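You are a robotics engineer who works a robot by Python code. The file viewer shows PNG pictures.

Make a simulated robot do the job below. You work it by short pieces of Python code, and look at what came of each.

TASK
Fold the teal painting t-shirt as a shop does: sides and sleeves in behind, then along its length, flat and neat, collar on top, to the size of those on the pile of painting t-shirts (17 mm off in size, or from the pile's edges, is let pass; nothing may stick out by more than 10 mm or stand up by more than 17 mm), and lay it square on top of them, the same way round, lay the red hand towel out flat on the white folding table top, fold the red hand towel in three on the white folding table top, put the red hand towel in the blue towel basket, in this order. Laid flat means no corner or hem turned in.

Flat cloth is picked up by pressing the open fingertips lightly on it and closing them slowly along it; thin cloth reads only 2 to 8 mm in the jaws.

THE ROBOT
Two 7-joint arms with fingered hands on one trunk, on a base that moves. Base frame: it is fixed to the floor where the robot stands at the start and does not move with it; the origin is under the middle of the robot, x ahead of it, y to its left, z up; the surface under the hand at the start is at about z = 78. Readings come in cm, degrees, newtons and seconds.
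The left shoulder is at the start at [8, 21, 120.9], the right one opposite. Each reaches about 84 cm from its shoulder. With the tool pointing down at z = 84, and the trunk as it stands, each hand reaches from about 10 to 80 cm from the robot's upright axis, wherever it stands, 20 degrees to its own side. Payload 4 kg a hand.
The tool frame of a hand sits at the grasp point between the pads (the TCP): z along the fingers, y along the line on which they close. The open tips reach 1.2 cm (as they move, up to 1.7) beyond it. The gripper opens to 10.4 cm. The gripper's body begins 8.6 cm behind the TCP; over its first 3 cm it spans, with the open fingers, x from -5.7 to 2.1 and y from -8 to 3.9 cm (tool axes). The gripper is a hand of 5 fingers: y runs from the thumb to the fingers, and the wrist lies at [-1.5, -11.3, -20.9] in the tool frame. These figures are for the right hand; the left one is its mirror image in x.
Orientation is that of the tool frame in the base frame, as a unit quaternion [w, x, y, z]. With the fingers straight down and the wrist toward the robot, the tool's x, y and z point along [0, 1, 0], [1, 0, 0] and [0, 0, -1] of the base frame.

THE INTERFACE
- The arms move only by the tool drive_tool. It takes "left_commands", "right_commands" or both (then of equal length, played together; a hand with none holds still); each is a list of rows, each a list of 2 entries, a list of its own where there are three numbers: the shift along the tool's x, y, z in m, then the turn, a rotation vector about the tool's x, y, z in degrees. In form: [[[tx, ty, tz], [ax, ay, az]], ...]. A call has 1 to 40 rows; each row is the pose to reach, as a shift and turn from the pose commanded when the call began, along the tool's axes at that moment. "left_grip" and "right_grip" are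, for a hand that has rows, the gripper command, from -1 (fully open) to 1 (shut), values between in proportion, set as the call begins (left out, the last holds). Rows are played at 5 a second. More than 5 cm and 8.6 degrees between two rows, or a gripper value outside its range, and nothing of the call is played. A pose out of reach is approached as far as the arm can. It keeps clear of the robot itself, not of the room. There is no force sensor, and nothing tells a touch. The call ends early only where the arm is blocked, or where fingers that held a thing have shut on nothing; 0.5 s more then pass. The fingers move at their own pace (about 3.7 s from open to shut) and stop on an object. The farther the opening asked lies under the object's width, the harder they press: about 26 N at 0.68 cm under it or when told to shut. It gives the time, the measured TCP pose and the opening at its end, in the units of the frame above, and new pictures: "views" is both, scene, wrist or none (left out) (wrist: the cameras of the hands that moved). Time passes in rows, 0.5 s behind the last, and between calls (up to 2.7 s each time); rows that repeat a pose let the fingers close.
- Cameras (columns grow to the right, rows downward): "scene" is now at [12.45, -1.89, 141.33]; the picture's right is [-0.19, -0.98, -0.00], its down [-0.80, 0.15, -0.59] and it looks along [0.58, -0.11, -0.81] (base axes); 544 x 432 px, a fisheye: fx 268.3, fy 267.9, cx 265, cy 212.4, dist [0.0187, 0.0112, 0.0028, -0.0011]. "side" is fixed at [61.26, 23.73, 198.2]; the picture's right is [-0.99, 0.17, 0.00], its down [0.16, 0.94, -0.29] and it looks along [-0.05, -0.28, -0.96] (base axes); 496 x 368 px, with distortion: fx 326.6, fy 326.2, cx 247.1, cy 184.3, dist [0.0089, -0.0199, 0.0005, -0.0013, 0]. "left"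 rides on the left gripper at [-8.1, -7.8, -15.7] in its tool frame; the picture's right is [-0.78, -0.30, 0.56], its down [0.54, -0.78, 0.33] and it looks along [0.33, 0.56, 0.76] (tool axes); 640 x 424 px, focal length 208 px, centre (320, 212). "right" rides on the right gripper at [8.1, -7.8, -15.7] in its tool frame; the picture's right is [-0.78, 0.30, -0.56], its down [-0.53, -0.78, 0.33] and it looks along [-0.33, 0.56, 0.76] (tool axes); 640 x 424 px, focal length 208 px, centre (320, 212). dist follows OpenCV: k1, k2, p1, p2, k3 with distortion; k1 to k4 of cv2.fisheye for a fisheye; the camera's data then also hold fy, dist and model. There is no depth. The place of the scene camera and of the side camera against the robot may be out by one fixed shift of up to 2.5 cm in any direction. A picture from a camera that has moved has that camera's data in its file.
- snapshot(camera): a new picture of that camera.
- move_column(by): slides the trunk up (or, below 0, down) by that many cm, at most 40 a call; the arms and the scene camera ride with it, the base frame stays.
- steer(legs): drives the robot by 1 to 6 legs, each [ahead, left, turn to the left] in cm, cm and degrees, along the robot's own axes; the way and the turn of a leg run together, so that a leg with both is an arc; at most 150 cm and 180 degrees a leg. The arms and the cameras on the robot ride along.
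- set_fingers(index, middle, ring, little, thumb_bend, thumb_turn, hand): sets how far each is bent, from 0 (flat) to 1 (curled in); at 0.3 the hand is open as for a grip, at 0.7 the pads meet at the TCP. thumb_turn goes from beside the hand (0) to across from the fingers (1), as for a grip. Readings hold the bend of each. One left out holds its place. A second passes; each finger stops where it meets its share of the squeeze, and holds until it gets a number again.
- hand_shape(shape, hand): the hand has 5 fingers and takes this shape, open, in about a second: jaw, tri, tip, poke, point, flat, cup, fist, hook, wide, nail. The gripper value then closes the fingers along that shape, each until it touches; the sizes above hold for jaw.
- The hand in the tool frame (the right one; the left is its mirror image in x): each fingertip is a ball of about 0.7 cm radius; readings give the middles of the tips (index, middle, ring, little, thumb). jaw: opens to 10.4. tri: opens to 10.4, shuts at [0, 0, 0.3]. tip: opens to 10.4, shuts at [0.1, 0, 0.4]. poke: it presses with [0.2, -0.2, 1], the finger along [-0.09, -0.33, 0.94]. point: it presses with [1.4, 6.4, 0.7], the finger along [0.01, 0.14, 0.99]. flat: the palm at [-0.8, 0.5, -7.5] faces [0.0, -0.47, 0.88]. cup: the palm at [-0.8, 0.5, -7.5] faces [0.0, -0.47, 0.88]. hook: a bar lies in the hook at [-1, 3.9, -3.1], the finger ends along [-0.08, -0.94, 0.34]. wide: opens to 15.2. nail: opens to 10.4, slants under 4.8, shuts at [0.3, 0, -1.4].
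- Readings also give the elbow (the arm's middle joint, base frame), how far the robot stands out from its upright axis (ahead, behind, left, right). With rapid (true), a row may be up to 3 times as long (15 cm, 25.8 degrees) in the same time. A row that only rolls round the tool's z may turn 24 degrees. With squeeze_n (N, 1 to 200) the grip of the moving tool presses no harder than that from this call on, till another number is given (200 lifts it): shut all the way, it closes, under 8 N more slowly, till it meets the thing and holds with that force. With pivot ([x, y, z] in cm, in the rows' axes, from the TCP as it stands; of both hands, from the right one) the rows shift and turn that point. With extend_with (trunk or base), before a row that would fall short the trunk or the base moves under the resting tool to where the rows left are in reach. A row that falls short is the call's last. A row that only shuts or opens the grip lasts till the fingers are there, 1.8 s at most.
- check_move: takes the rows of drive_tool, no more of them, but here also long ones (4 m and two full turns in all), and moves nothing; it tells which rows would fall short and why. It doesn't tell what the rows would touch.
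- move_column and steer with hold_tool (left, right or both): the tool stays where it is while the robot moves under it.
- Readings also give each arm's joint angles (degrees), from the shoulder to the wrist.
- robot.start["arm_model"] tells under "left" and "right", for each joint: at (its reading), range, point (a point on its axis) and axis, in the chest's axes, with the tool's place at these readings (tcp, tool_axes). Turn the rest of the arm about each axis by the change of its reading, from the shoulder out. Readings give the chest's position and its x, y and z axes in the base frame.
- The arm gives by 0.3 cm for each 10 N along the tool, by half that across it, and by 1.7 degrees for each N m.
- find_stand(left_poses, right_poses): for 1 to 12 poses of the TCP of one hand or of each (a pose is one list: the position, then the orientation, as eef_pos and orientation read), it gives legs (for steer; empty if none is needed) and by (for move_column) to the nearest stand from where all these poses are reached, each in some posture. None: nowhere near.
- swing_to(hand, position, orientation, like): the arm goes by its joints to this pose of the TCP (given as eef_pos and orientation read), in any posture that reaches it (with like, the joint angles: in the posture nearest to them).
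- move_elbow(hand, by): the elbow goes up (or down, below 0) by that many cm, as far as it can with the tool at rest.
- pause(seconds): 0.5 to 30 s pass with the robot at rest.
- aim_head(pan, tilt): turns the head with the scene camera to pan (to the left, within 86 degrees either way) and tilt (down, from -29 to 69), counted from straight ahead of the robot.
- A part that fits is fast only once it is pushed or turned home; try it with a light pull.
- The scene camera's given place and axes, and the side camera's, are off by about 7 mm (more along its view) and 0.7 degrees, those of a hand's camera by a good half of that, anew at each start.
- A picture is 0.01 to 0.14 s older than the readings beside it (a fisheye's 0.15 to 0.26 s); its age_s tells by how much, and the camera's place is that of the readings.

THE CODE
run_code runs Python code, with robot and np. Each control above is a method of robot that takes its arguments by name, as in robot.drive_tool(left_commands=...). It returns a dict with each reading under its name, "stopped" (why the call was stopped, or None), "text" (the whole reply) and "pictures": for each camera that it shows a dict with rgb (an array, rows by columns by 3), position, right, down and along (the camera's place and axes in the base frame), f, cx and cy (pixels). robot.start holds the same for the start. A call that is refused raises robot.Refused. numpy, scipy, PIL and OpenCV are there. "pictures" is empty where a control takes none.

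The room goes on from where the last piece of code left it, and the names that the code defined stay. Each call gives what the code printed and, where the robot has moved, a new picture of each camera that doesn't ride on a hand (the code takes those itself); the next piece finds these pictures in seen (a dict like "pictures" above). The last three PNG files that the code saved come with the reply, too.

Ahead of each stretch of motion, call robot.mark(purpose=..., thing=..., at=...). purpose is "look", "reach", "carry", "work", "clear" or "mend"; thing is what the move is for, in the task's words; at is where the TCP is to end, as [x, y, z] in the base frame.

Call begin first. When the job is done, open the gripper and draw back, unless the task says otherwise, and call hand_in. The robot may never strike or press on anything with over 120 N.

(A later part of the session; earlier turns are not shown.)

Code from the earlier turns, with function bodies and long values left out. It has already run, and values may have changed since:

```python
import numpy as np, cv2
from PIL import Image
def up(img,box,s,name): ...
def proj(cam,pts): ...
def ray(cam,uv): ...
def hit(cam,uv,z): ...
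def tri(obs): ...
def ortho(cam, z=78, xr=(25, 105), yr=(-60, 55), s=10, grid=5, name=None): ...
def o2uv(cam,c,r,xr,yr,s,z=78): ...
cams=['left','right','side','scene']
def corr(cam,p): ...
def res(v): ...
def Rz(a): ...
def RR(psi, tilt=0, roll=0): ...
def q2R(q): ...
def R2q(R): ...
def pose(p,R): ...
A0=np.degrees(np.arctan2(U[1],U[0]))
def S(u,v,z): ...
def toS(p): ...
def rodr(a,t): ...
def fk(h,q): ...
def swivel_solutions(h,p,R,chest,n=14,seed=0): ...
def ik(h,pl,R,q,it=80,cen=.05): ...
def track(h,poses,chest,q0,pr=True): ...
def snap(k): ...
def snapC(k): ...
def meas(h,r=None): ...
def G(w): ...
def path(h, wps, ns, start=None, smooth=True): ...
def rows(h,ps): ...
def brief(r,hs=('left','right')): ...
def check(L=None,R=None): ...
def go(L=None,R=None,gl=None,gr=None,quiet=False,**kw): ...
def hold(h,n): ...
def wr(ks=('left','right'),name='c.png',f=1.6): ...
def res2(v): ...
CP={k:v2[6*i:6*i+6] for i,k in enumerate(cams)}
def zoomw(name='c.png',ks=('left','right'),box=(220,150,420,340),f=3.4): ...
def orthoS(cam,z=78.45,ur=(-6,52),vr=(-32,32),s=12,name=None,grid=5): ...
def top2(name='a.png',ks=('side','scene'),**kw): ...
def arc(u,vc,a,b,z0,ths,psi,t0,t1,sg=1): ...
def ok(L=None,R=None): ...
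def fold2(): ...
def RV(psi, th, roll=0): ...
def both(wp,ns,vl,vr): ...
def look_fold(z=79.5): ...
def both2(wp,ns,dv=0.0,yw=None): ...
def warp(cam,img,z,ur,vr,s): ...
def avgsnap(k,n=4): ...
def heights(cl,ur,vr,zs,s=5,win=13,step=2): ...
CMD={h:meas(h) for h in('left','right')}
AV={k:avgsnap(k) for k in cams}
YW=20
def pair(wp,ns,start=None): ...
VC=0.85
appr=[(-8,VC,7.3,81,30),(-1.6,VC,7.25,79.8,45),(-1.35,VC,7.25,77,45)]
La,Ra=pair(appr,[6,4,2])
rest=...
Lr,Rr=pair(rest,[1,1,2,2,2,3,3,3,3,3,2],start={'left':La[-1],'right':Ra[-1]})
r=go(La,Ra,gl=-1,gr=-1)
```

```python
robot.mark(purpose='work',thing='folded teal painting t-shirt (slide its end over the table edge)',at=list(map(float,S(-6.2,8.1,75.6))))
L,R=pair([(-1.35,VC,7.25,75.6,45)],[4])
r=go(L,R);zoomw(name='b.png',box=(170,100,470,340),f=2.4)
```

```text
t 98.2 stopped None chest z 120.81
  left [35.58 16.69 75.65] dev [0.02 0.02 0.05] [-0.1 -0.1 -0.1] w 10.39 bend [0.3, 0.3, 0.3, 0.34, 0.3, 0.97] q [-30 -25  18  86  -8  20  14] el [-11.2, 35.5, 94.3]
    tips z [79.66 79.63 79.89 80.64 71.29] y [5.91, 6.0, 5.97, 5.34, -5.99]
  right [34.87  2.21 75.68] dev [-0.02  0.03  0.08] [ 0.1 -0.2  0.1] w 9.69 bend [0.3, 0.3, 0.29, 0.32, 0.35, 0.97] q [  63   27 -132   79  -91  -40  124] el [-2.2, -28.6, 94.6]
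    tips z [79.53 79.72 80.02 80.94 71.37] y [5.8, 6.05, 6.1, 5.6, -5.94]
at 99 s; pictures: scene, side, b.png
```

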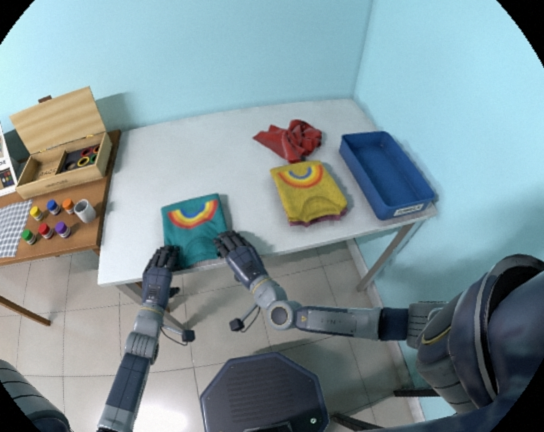

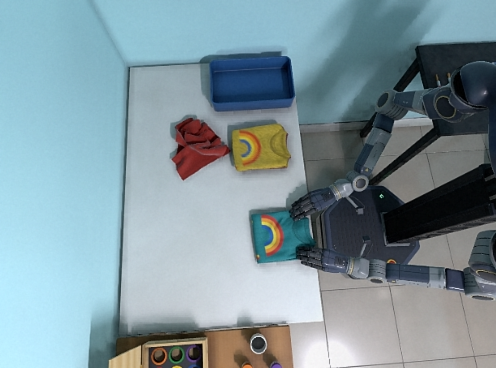

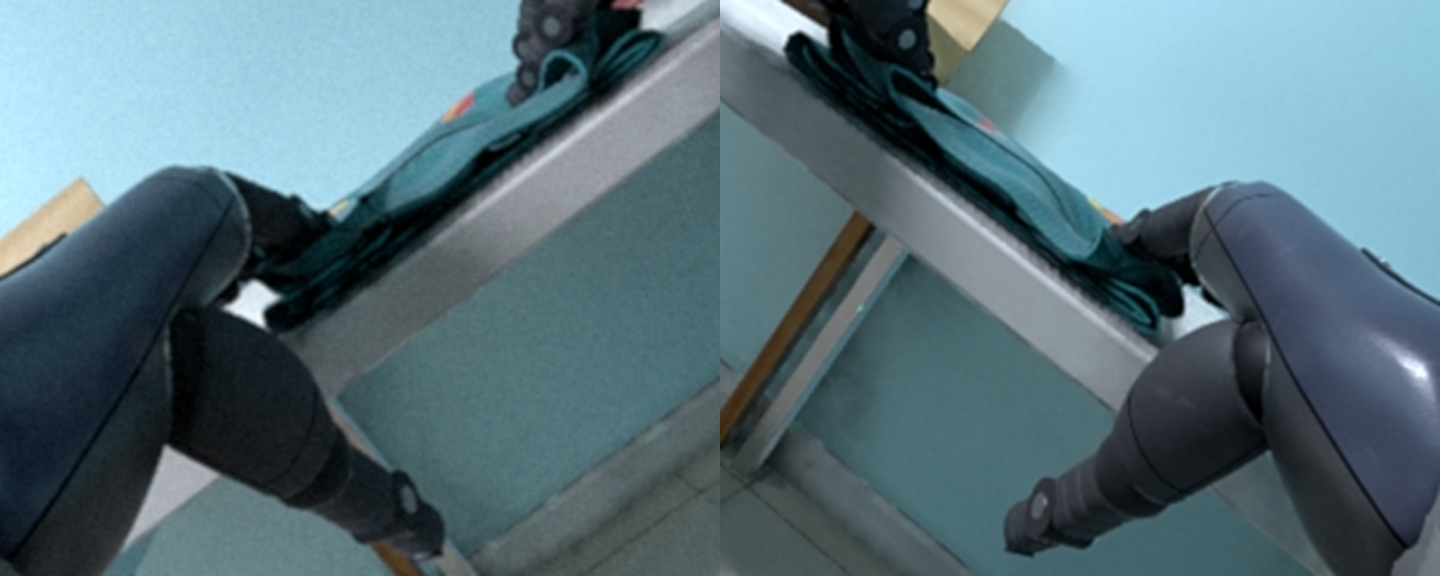

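```python
L,R=pair([(-1.5,VC,7.25,75.4,45),(-6.25,VC,7.25,75.4,45)],[1,7])
r=go(L,R);zoomw(name='b.png',box=(170,100,470,340),f=2.4);cs=look_fold(80)
```

```text
t 104.2 stopped None chest z 120.82
  left [30.74 16.78 75.73] dev [ 0.07 -0.12  0.33] [-0.5 -0.6 -0.3] w 10.14 bend [0.34, 0.3, 0.3, 0.33, 0.3, 0.97] q [-22 -32  10  89  -5  25  10] el [-14.9, 35.7, 96.3]
    tips z [79.24 79.57 80.01 80.74 71.33] y [5.29, 5.86, 5.97, 5.34, -5.99]
  right [30.01  2.41 75.73] dev [ 0.02 -0.    0.33] [ 0.3 -0.6 -0.1] w 9.44 bend [0.34, 0.3, 0.3, 0.32, 0.35, 0.97] q [  69   29 -146   84  -90  -49  124] el [-3.0, -30.2, 95.41]
    tips z [79.29 79.66 79.99 81.01 71.38] y [5.33, 5.88, 5.87, 5.6, -5.94]
at 106 s; pictures: scene, side, b.png, a.png
```

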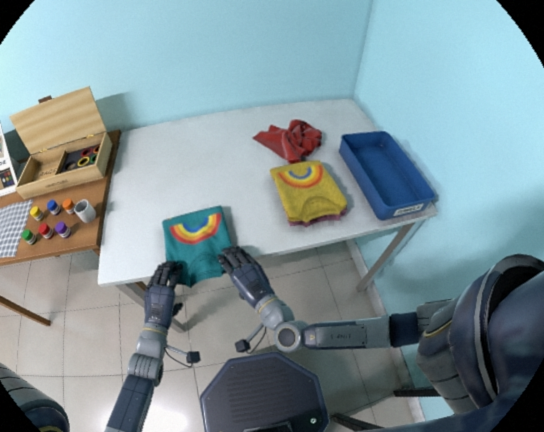

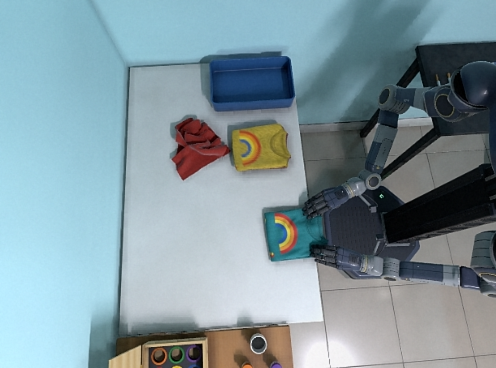

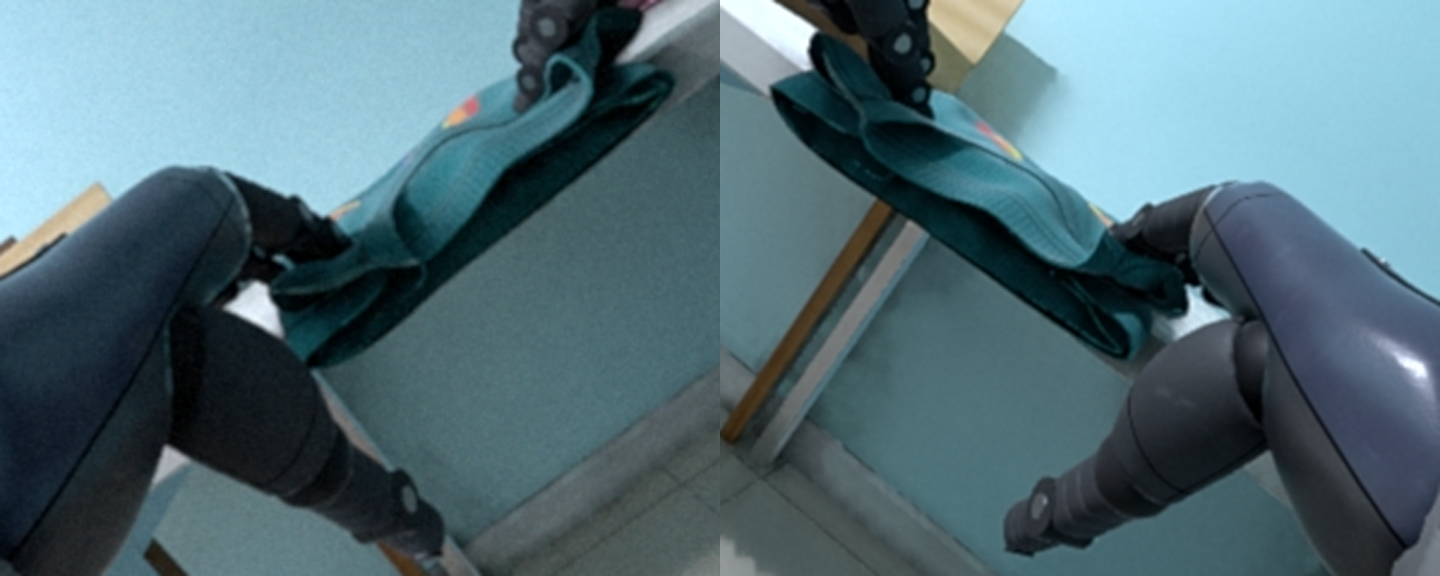

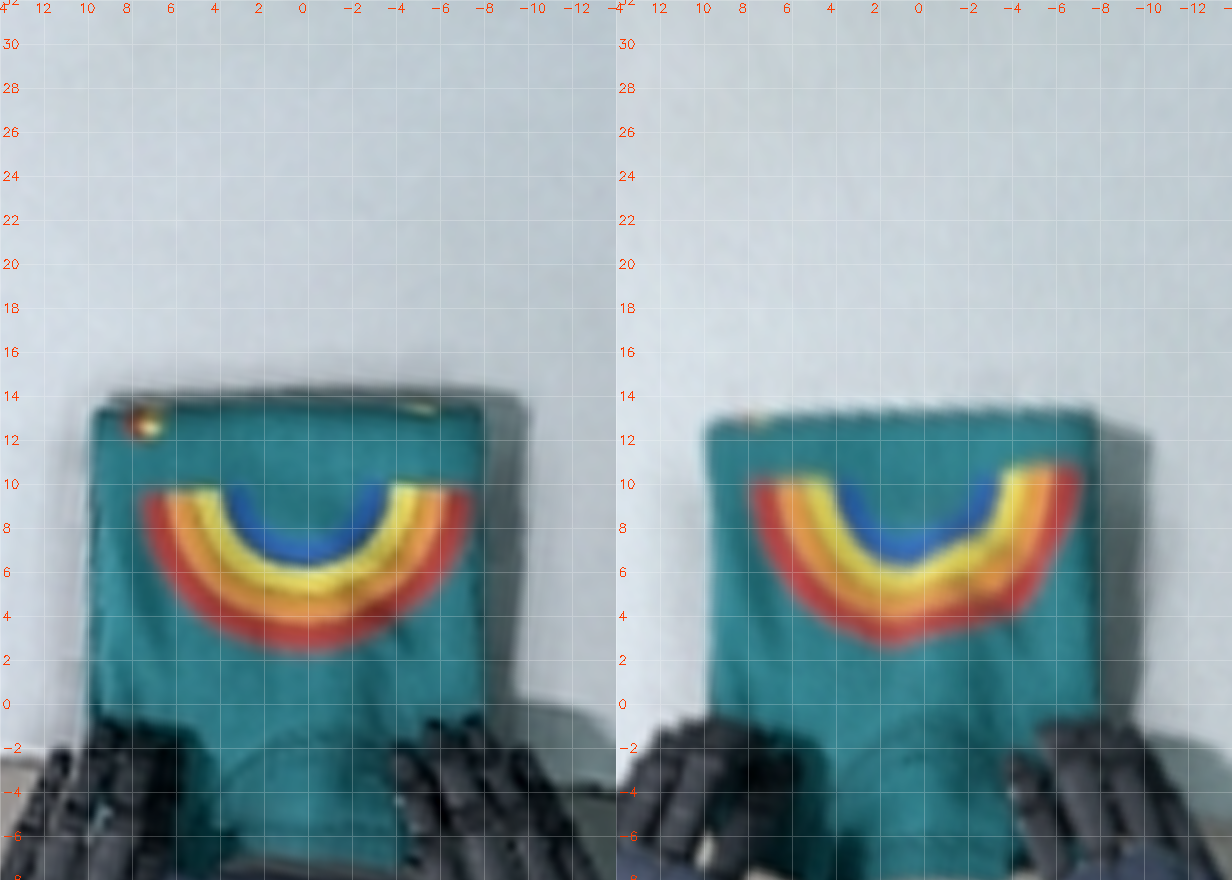

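```python
cl,cr=avgsnap('left'),avgsnap('right')
def T(a,b,box=(170,100),f=2.4,off=720):
    X,e=tri([(cl,np.array([box[0]+(a[0]+.5)/f-.5,box[1]+(a[1]+.5)/f-.5])),(cr,np.array([box[0]+(b[0]-off+.5)/f-.5,box[1]+(b[1]+.5)/f-.5]))]);return np.r_[toS(X),X[2]].round(2),e
print('hem L',T((312,365),(775,88)));print('hem R',T((670,78),(1130,357)))
print('sh L',T((272,297),(815,38)));print('sh R',T((638,14),(1182,300)))
Image.fromarray(np.vstack([cv2.resize(cl['rgb'][90:270,260:480],None,fx=4.5,fy=4.5,interpolation=cv2.INTER_CUBIC),cv2.resize(cr['rgb'][90:270,160:380],None,fx=4.5,fy=4.5,interpolation=cv2.INTER_CUBIC)])).save('b.png')
```

```text
hem L (array([-6.3 ,  9.53, 76.97]), [array([-1.3, -2. ]), array([-1.6,  1.7])])
hem R (array([-6.26, -7.63, 77.2 ]), [array([0.3, 0.3]), array([ 0.3, -0.4])])
sh L (array([-6.36,  9.13, 79.67]), [array([0.1, 0.1]), array([ 0.1, -0.1])])
sh R (array([-6.26, -7.83, 79.98]), [array([-0.6, -1. ]), array([-0.7,  0.9])])
at 110 s; pictures: b.png
```

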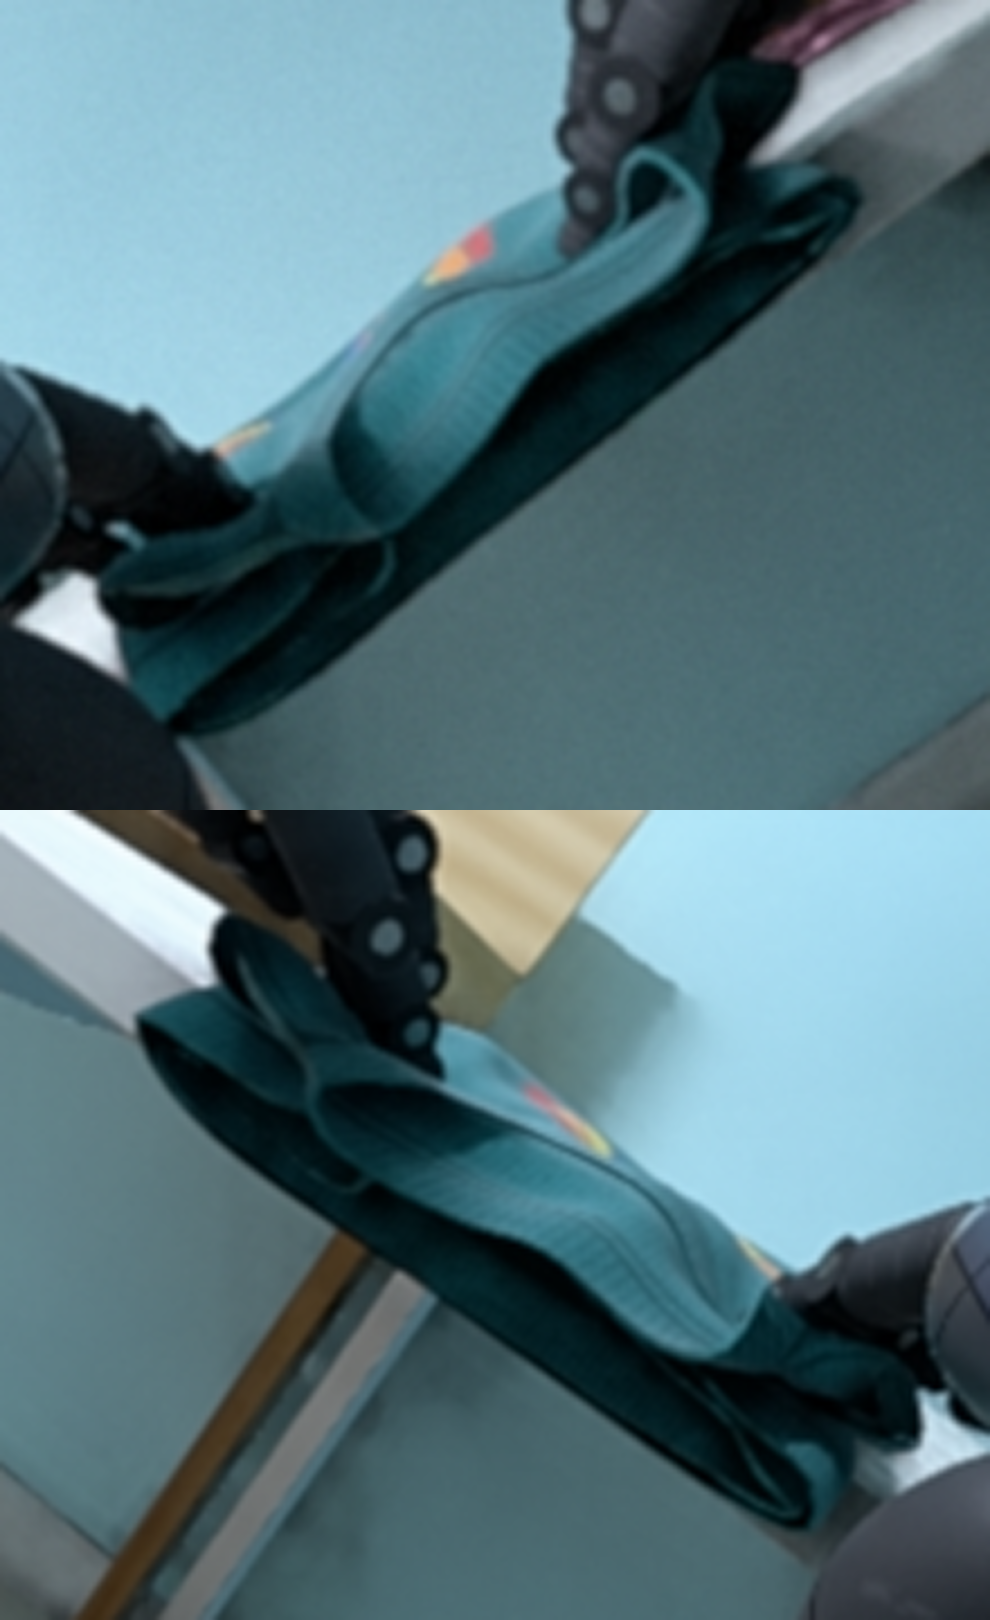

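```python
robot.mark(purpose='reach',thing='folded teal painting t-shirt (grip its collar end, thumbs underneath)',at=list(map(float,S(-4.3,7.1,79.6))))
def tcp_for(h,tu,tz,w):
    sg=1 if h=='left' else -1;hh=w/2+.75
    return (S(tu+.664*hh-.17,VC+sg*6.25,tz+.707*hh+.18),RR(A0-sg*YW,45))
TU={'left':-4.8,'right':-5.05}
L,R=[path(h,[(CMD[h][0]+[0.2,0,1.7],CMD[h][1]),tcp_for(h,TU[h],74.2,8.5)],[2,5]) for h in('left','right')]
o,t=ok(L,R);print(t)
r=go(L,R,gl=G(8.5),gr=G(8.5));zoomw(name='a.png',box=(170,100,470,340),f=2.4)
def tipsS(r):
    for h in('left','right'):
        p,Rm=meas(h,r);print(h,[np.r_[toS(p+Rm@np.array(t)),(p+Rm@np.array(t))[2]].round(1).tolist() for t in r[h+'_fingertips']])
tipsS(r)
L,R=[path(h,[tcp_for(h,TU[h],77.6,3.6)],[7]) for h in('left','right')];L+=[L[-1]];R+=[R[-1]]
r=go(L,R,gl=G(3.6),gr=G(3.6));tipsS(r);zoomw(name='b.png',box=(170,100,470,340),f=2.4)
```

```text
every row is in reach
t 113.0 stopped None chest z 120.82
  left [35.24 15.65 77.92] dev [ 0.02 -0.03  0.  ] [-0.2  0.1 -0.3] w 8.37 bend [0.35, 0.38, 0.39, 0.4, 0.4, 0.99] q [-28 -26  15  92  -6  16  13] el [-12.0, 35.5, 94.7]
    tips z [81.3  80.98 81.34 82.39 74.32] y [5.3, 4.78, 4.84, 4.85, -4.74]
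  right [34.37  3.18 77.95] dev [-0.01 -0.03  0.03] [ 0.  -0.1  0. ] w 8.48 bend [0.37, 0.38, 0.38, 0.38, 0.38, 0.98] q [  66   26 -134   85  -86  -39  117] el [-2.9, -28.6, 94.5]
    tips z [81.22 81.14 81.5  82.72 74.25] y [5.0, 4.85, 5.0, 5.13, -5.04]
left [[2.0, 5.1, 81.3], [2.2, 6.9, 81.0], [2.6, 8.5, 81.3], [2.1, 10.2, 82.4], [-4.5, 8.1, 74.3]]
right [[1.5, -3.6, 81.2], [1.9, -5.2, 81.1], [2.3, -6.8, 81.5], [1.9, -8.6, 82.7], [-5.1, -6.6, 74.2]]
t 115.9 stopped None chest z 120.82
  left [33.62 15.73 79.6 ] dev [ 0.03 -0.03  0.02] [-0.1  0.  -0.2] w 2.38 bend [0.58, 0.62, 0.63, 0.63, 0.63, 1.0] q [-25 -30  12  97  -6  14  11] el [-13.7, 35.9, 95.7]
    tips z [80.9  80.66 80.83 81.72 78.41] y [2.2, 1.78, 1.74, 1.83, -1.51]
  right [32.78  3.24 79.63] dev [ 0.02 -0.04  0.05] [ 0.  -0.1  0. ] w 2.27 bend [0.63, 0.64, 0.66, 0.66, 0.6, 1.0] q [  69   28 -138   90  -82  -41  112] el [-3.3, -29.8, 95.1]
    tips z [80.52 80.45 80.51 81.55 78.16] y [1.64, 1.5, 1.26, 1.46, -1.86]
left [[-1.8, 5.8, 80.9], [-1.5, 7.6, 80.7], [-1.1, 9.2, 80.8], [-1.3, 10.9, 81.7], [-4.2, 7.3, 78.4]]
right [[-2.4, -4.4, 80.5], [-1.9, -6.1, 80.4], [-1.7, -7.7, 80.5], [-1.9, -9.4, 81.6], [-4.6, -5.8, 78.2]]
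at 117 s; pictures: scene, side, a.png, b.png
```

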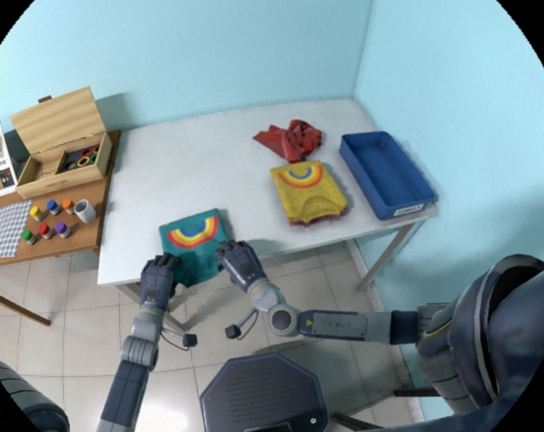

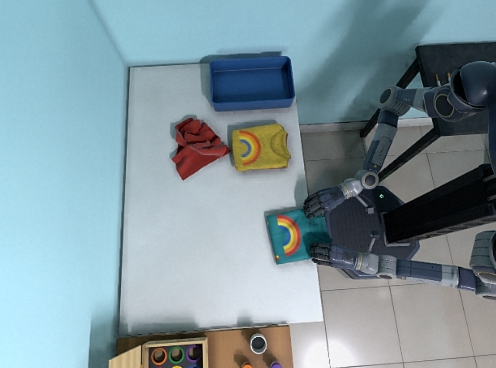

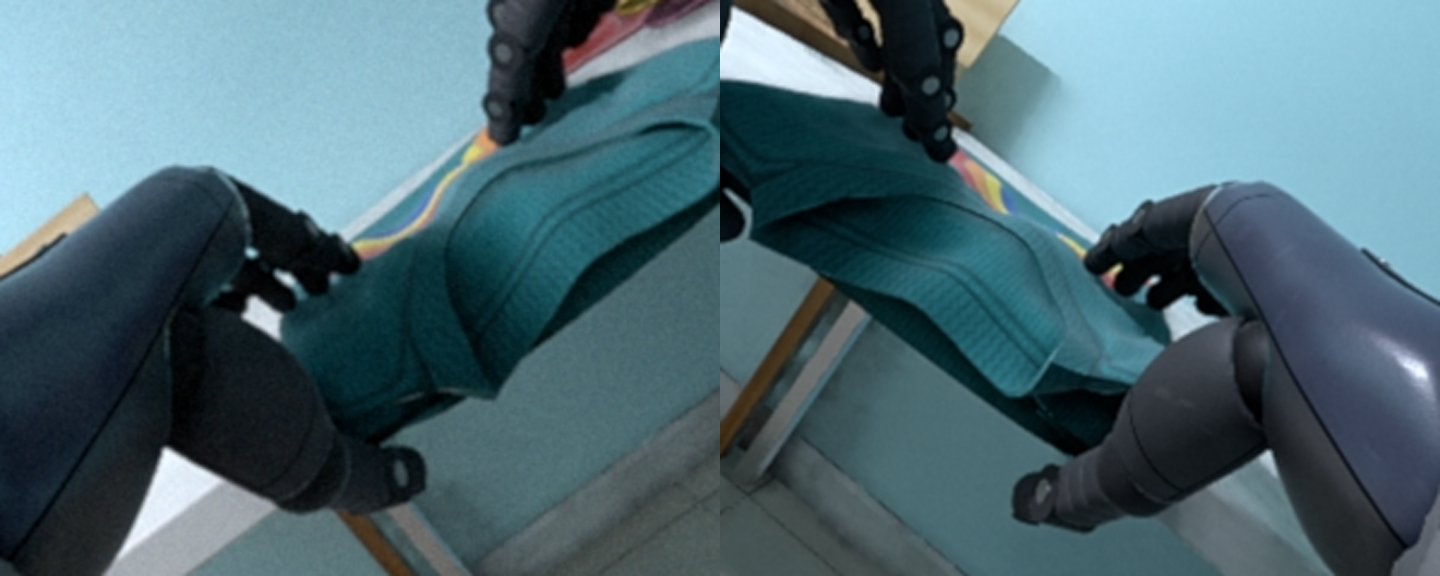

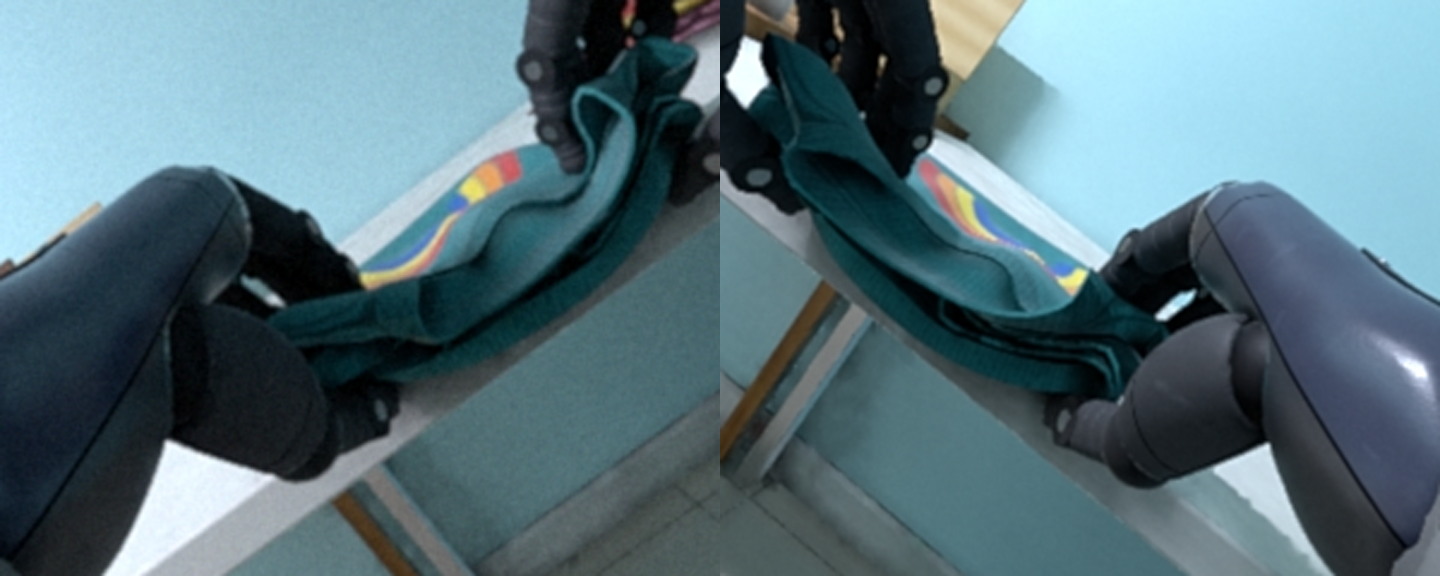

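```python
cs={k:snapC(k) for k in ('side','scene')}
Image.fromarray(np.hstack([orthoS(cs[k],ur=(-12,18),vr=(-14,16),s=22,grid=2,z=80) for k in cs])).save('a.png')
cl,cr=avgsnap('left',2),avgsnap('right',2)
Image.fromarray(np.vstack([cv2.resize(cl['rgb'][90:300,260:490],None,fx=4,fy=4,interpolation=cv2.INTER_CUBIC),cv2.resize(cr['rgb'][90:300,150:380],None,fx=4,fy=4,interpolation=cv2.INTER_CUBIC)])).save('b.png')
```

```text
at 117 s; pictures: a.png, b.png
```

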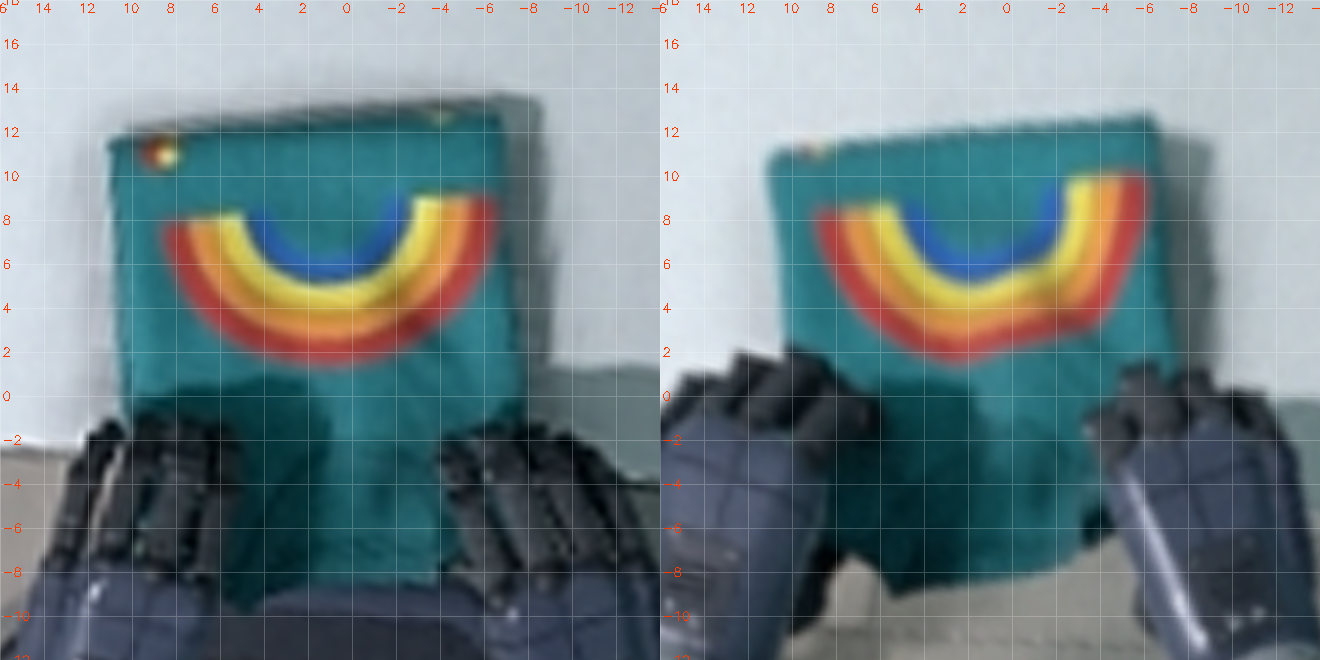

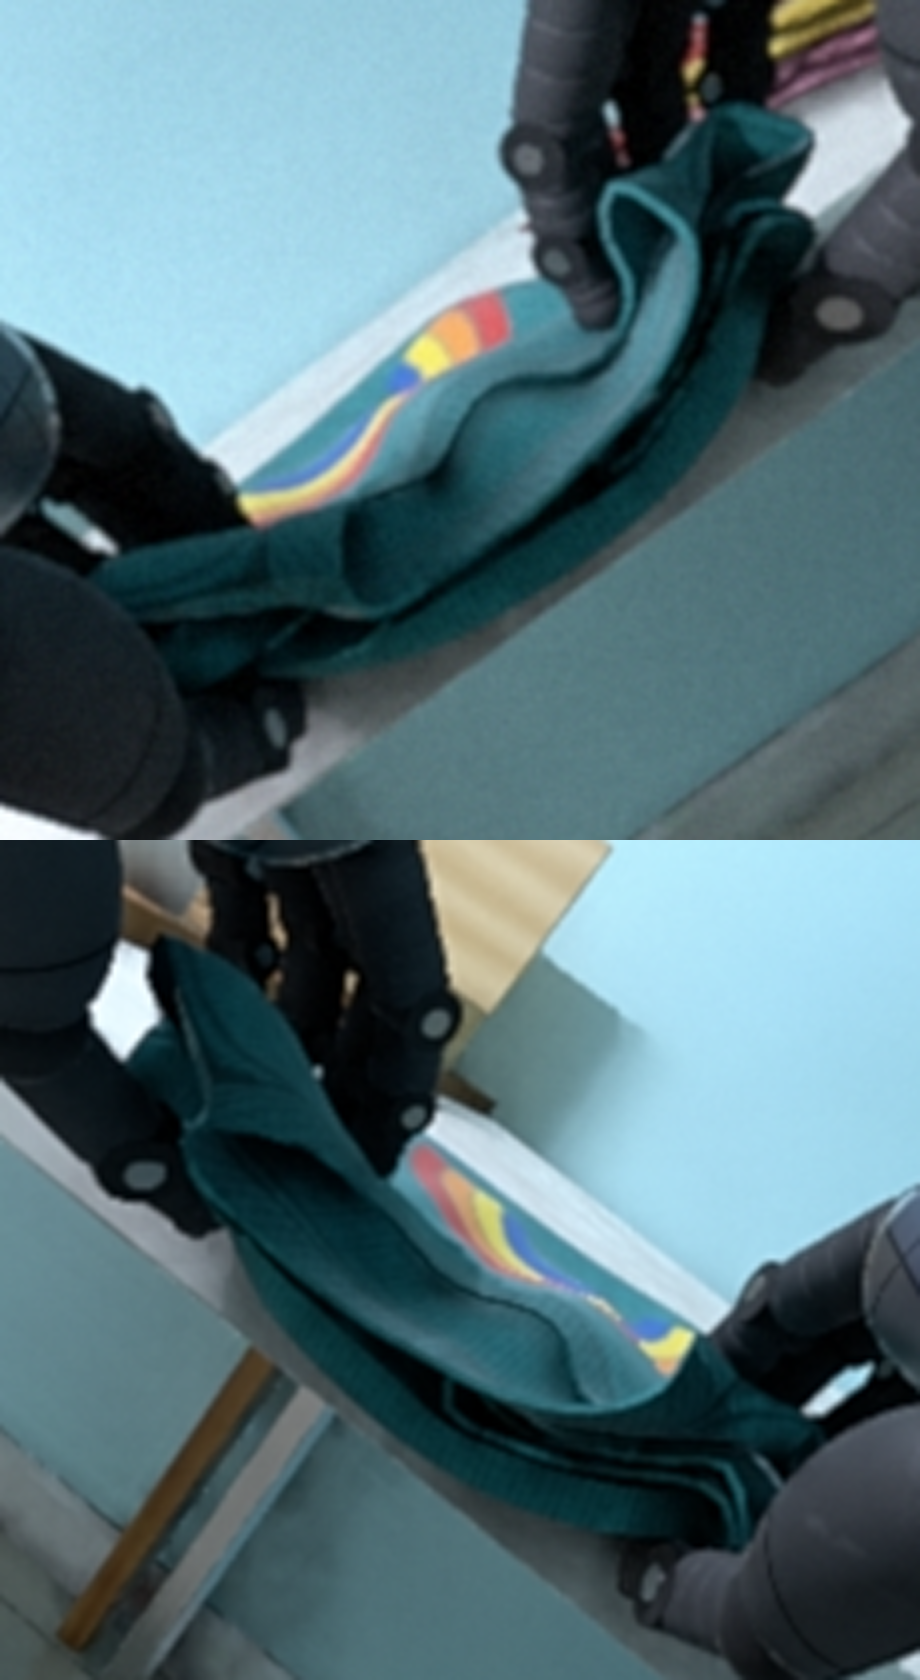

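```python
L=path('left',[(S(-4.2,VC+6.25,79.8),RR(A0-YW,45))],[3]);R=path('right',[(S(-4.2,VC-6.25,79.8),RR(A0+YW,45))],[3]);L+=[L[-1]]*3;R+=[R[-1]]*3
r=go(L,R,gl=1,gr=1);zoomw(name='b.png',box=(170,100,470,340),f=2.4)
robot.mark(purpose='carry',thing='folded teal painting t-shirt',at=list(map(float,S(4,-27.7,83.5))))
def pair2(wp,ns,dl=0.0,start=None):
    # dl: the left hand's lead along the cloth
    out=[]
    for h,sg in(('left',1),('right',-1)):
        out.append(path(h,[(S(u+sg*du/2,vc+sg*w,z+sg*dz/2),RR(A0-sg*YW,th)) for u,vc,w,z,th,du,dz in wp],ns,start=None if start is None else start[h]))
    return out
L,R=pair2([(-3.6,VC,6.3,83.5,44,0.1,-.1),(-1.8,VC-.5,6.35,88,43,0.3,-.4)],[3,3])
o,t=ok(L,R);print(t)
if o:
    r=go(L,R);P3=wr()
```

```text
t 118.3 stopped None chest z 120.82
  left [32.69 15.79 79.78] dev [ 0.02 -0.01 -0.02] [-0.2  0.1 -0.3] w 1.43 bend [0.64, 0.65, 0.66, 0.66, 0.76, 1.0] q [-23 -31  11  98  -5  15  11] el [-14.5, 36.0, 96.2]
    tips z [80.7  80.44 80.57 81.52 79.47] y [1.58, 1.39, 1.22, 1.34, -0.5]
  right [32.14  3.32 79.81] dev [0.05 0.   0.01] [ 0.  -0.1  0. ] w 0.78 bend [0.69, 0.69, 0.71, 0.71, 0.66, 1.0] q [  69   29 -140   91  -82  -43  112] el [-3.3, -30.1, 95.3]
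    tips z [80.24 80.04 80.23 81.02 78.94] y [0.98, 0.74, 0.49, 0.54, -1.02]
every row is in reach
t 120.4 stopped None chest z 120.81
  left [35.21 15.21 87.79] dev [ 0.01 -0.07 -0.01] [-0.3  0.   0.2] w 1.29 bend [0.64, 0.65, 0.67, 0.68, 0.75, 1.0] q [-33 -30  19 114  -4  -5  14] el [-12.6, 37.7, 95.8]
    tips z [88.67 88.44 88.49 89.44 87.4 ] y [1.58, 1.33, 1.13, 1.15, -0.47]
  right [34.27  2.7  88.22] dev [-0.04  0.09  0.02] [ 0.  -0.1  0.2] w 0.42 bend [0.68, 0.7, 0.71, 0.71, 0.67, 1.0] q [  68   31 -130  107  -55  -39   83] el [-3.1, -30.9, 95.9]
    tips z [88.61 88.43 88.37 89.27 87.37] y [0.98, 0.72, 0.27, 0.28, -1.02]
at 121 s; pictures: scene, side, b.png, c.png
```

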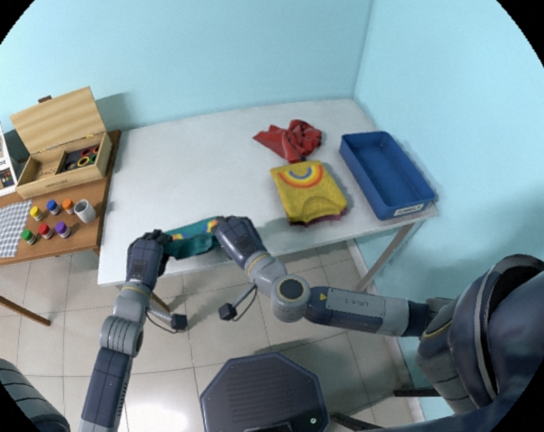

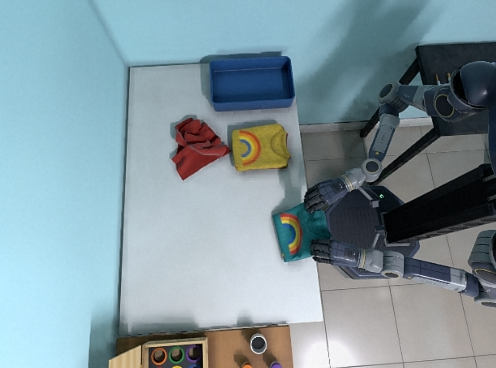

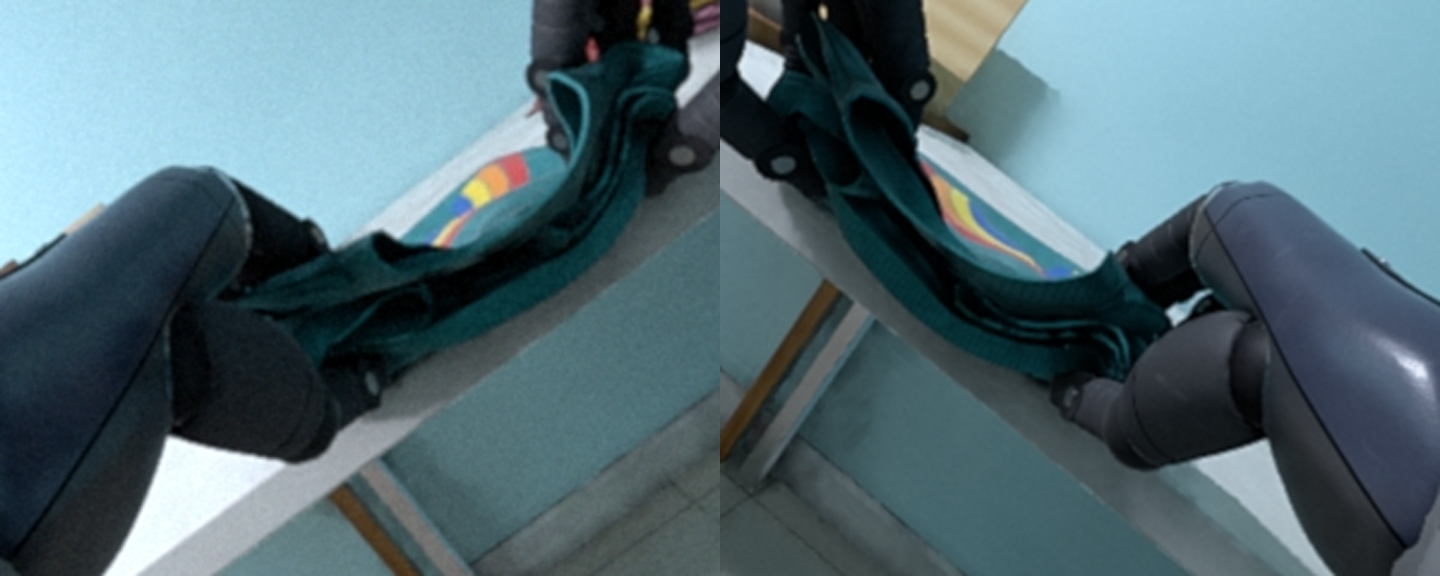

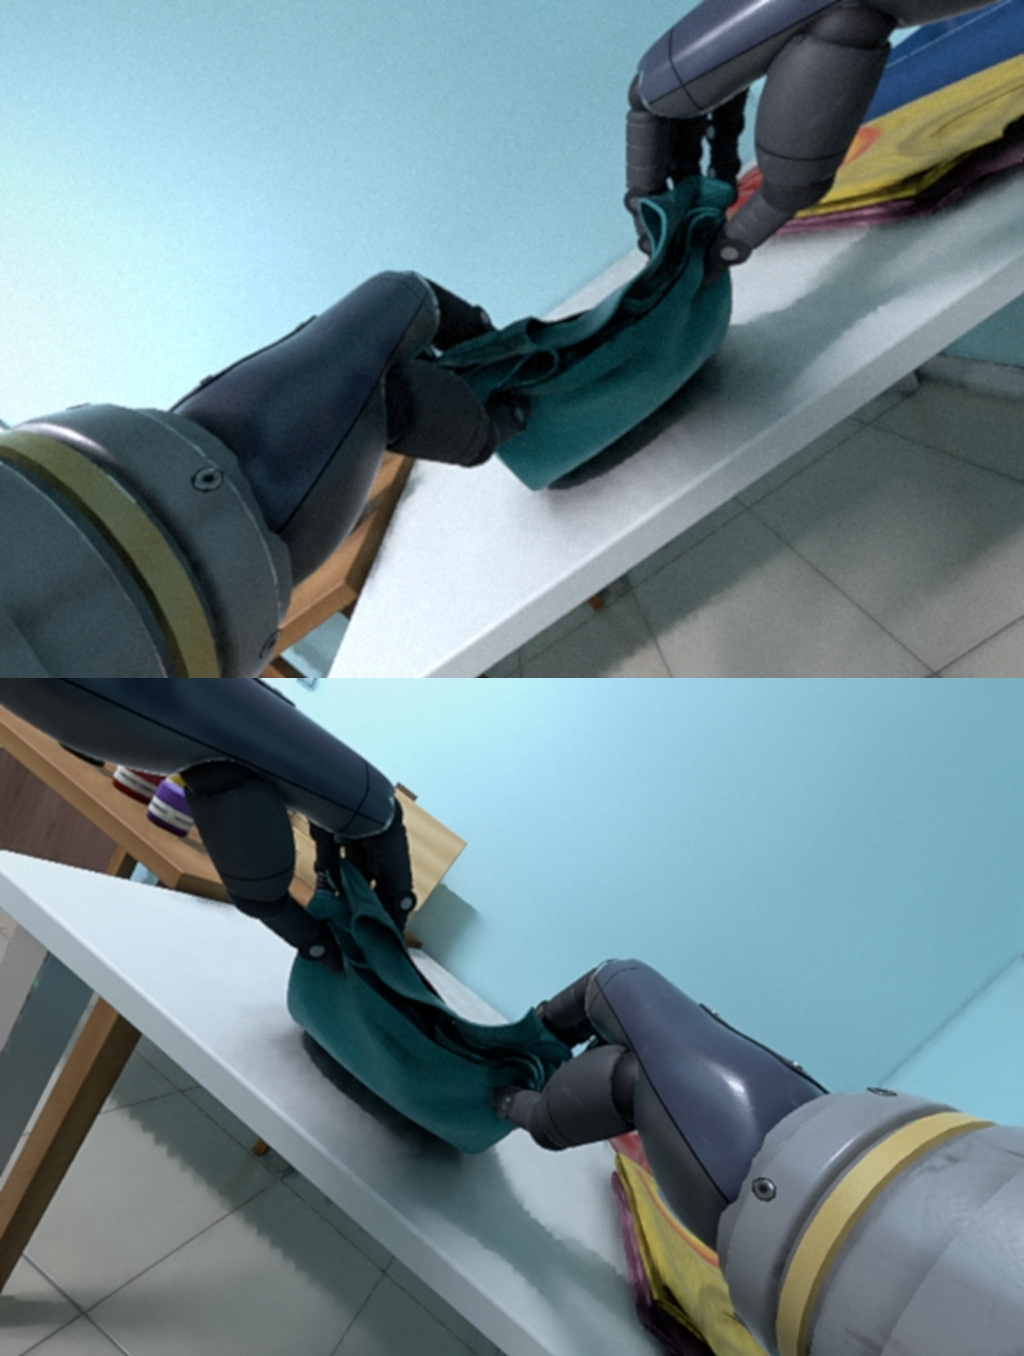

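```python
L,R=pair2([(2.5,VC-2,6.5,95,43,0.6,-1.0),(8.5,-7,6.55,101.5,43,0.7,-1.2),(15,-21,6.55,103,43,0.7,-1.2),(19.5,-33.9,6.55,102,43,0.7,-1.2)],[4,4,6,7])
o,t=ok(L,R);print(t)
if o:
    r=go(L,R);P3=wr()
    cs={k:snapC(k) for k in ('side','scene')}
    Image.fromarray(np.hstack([orthoS(cs[k],ur=(-4,30),vr=(-50,-18),s=20,grid=2,z=82) for k in cs])).save('a.png')
```

```text
every row is in reach
t 128.8 stopped None chest z 120.73
  left [ 55.09 -19.8  101.36] dev [ 0.   -0.07 -0.04] [ 0.2 -0.1  0.1] w 1.29 bend [0.64, 0.65, 0.67, 0.68, 0.75, 1.0] q [-64  62  63  54 -64 -14  12] el [6.8, 1.8, 106.1]
    tips z [102.23 102.02 102.09 103.05 100.97] y [1.58, 1.33, 1.13, 1.15, -0.47]
  right [ 53.75 -32.86 102.63] dev [-0.03 -0.07  0.03] [ 0.  -0.2  0.2] w 0.42 bend [0.68, 0.7, 0.71, 0.71, 0.67, 1.0] q [  61   85 -105   68   19   18   68] el [3.5, -42.9, 118.5]
    tips z [103.02 102.85 102.79 103.68 101.79] y [0.98, 0.72, 0.27, 0.28, -1.05]
at 129 s; pictures: scene, side, c.png, a.png
```

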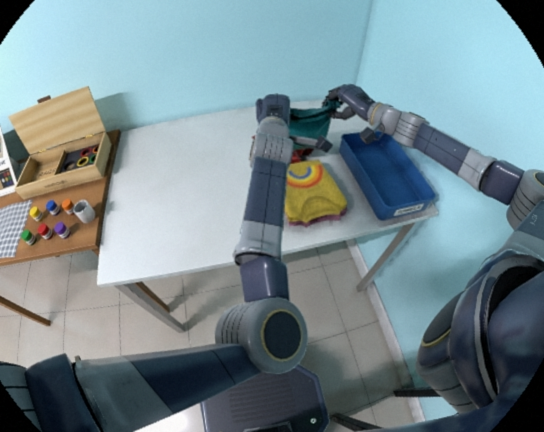

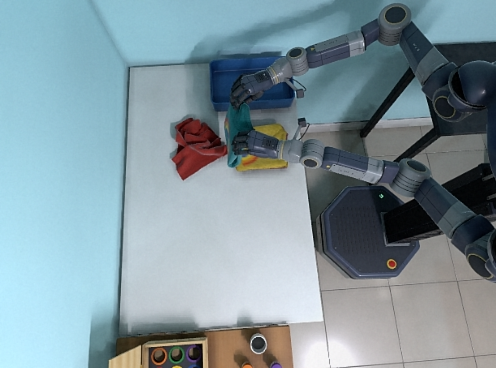

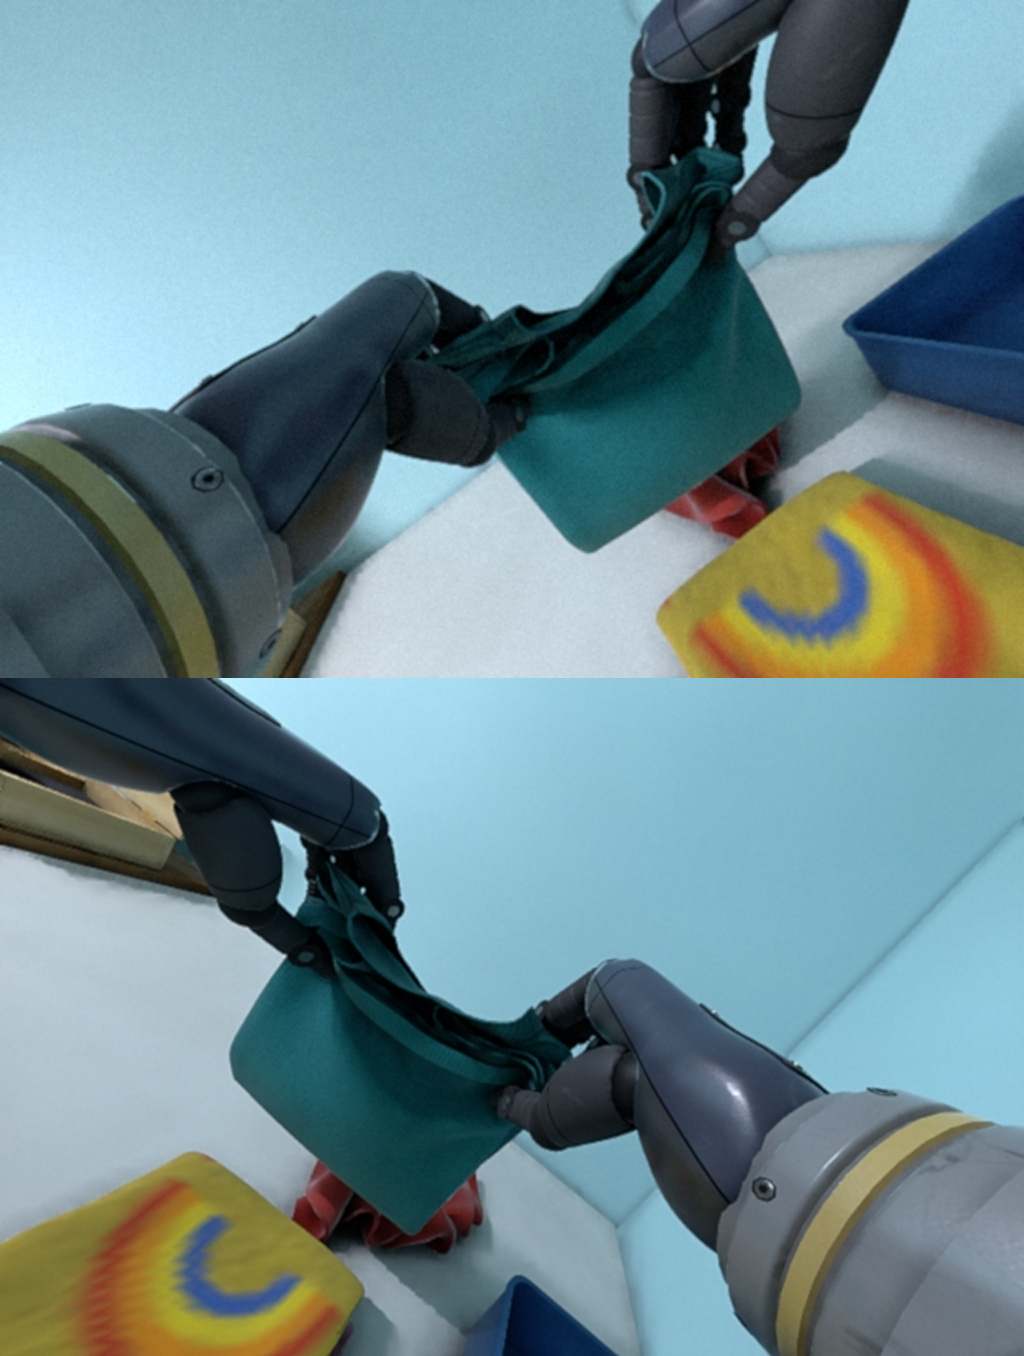

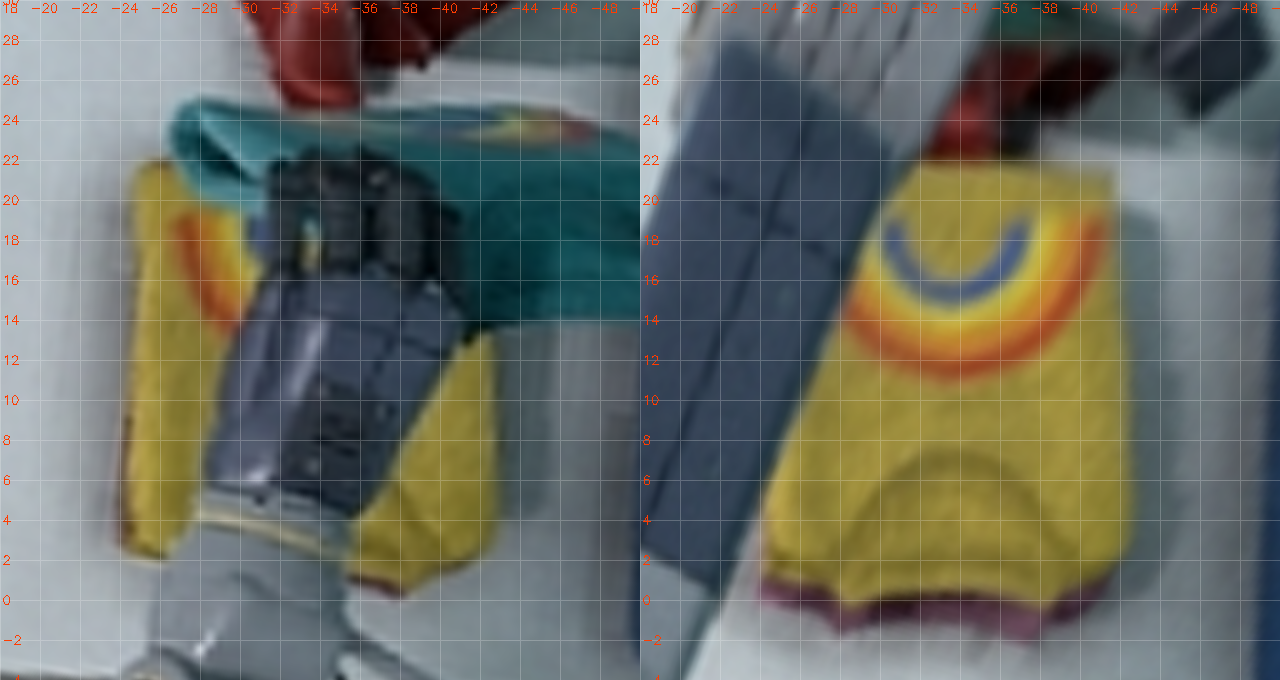

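```python
cl,cr=corr(P3['left'],CP['left']),corr(P3['right'],CP['right'])
def T16(a,b):
    X,e=tri([(cl,(np.array(a)+.5)/1.6-.5),(cr,(np.array([b[0],b[1]-678])+.5)/1.6-.5)]);return np.r_[toS(X),X[2]].round(2),e
print('teal BL',T16((588,552),(234,1076)));print('teal BR',T16((799,405),(413,1235)))
print('pile FL',T16((656,613),(193,1151)));print('pile FR',T16((843,470),(364,1290)))
print('blue L',T16((745,598),(222,1222)),'blue R',T16((826,534),(295,1278)))
Image.fromarray(np.hstack([orthoS(c,ur=(8,32),vr=(-46,-22),s=26,grid=2,z=81.8) for c in (cl,cr)])).save('a.png')
```

```text
teal BL (array([ 22.2 , -24.37,  88.45]), [array([-0., -0.]), array([-0.,  0.])])
teal BR (array([ 21.65, -42.2 ,  87.82]), [array([-0.3, -0.2]), array([-0.2,  0.3])])
pile FL (array([ 20.94, -25.51,  82.41]), [array([-0.1, -0.2]), array([-0.2,  0.1])])
pile FR (array([ 20.79, -41.87,  82.39]), [array([-0.6, -0.4]), array([-0.4,  0.5])])
blue L (array([ 19.24, -30.95,  81.33]), [array([-0.8, -1. ]), array([-1. ,  0.8])]) blue R (array([ 18.7 , -37.41,  82.23]), [array([-1.4, -1.3]), array([-1.2,  1.3])])
at 129 s; pictures: a.png
```

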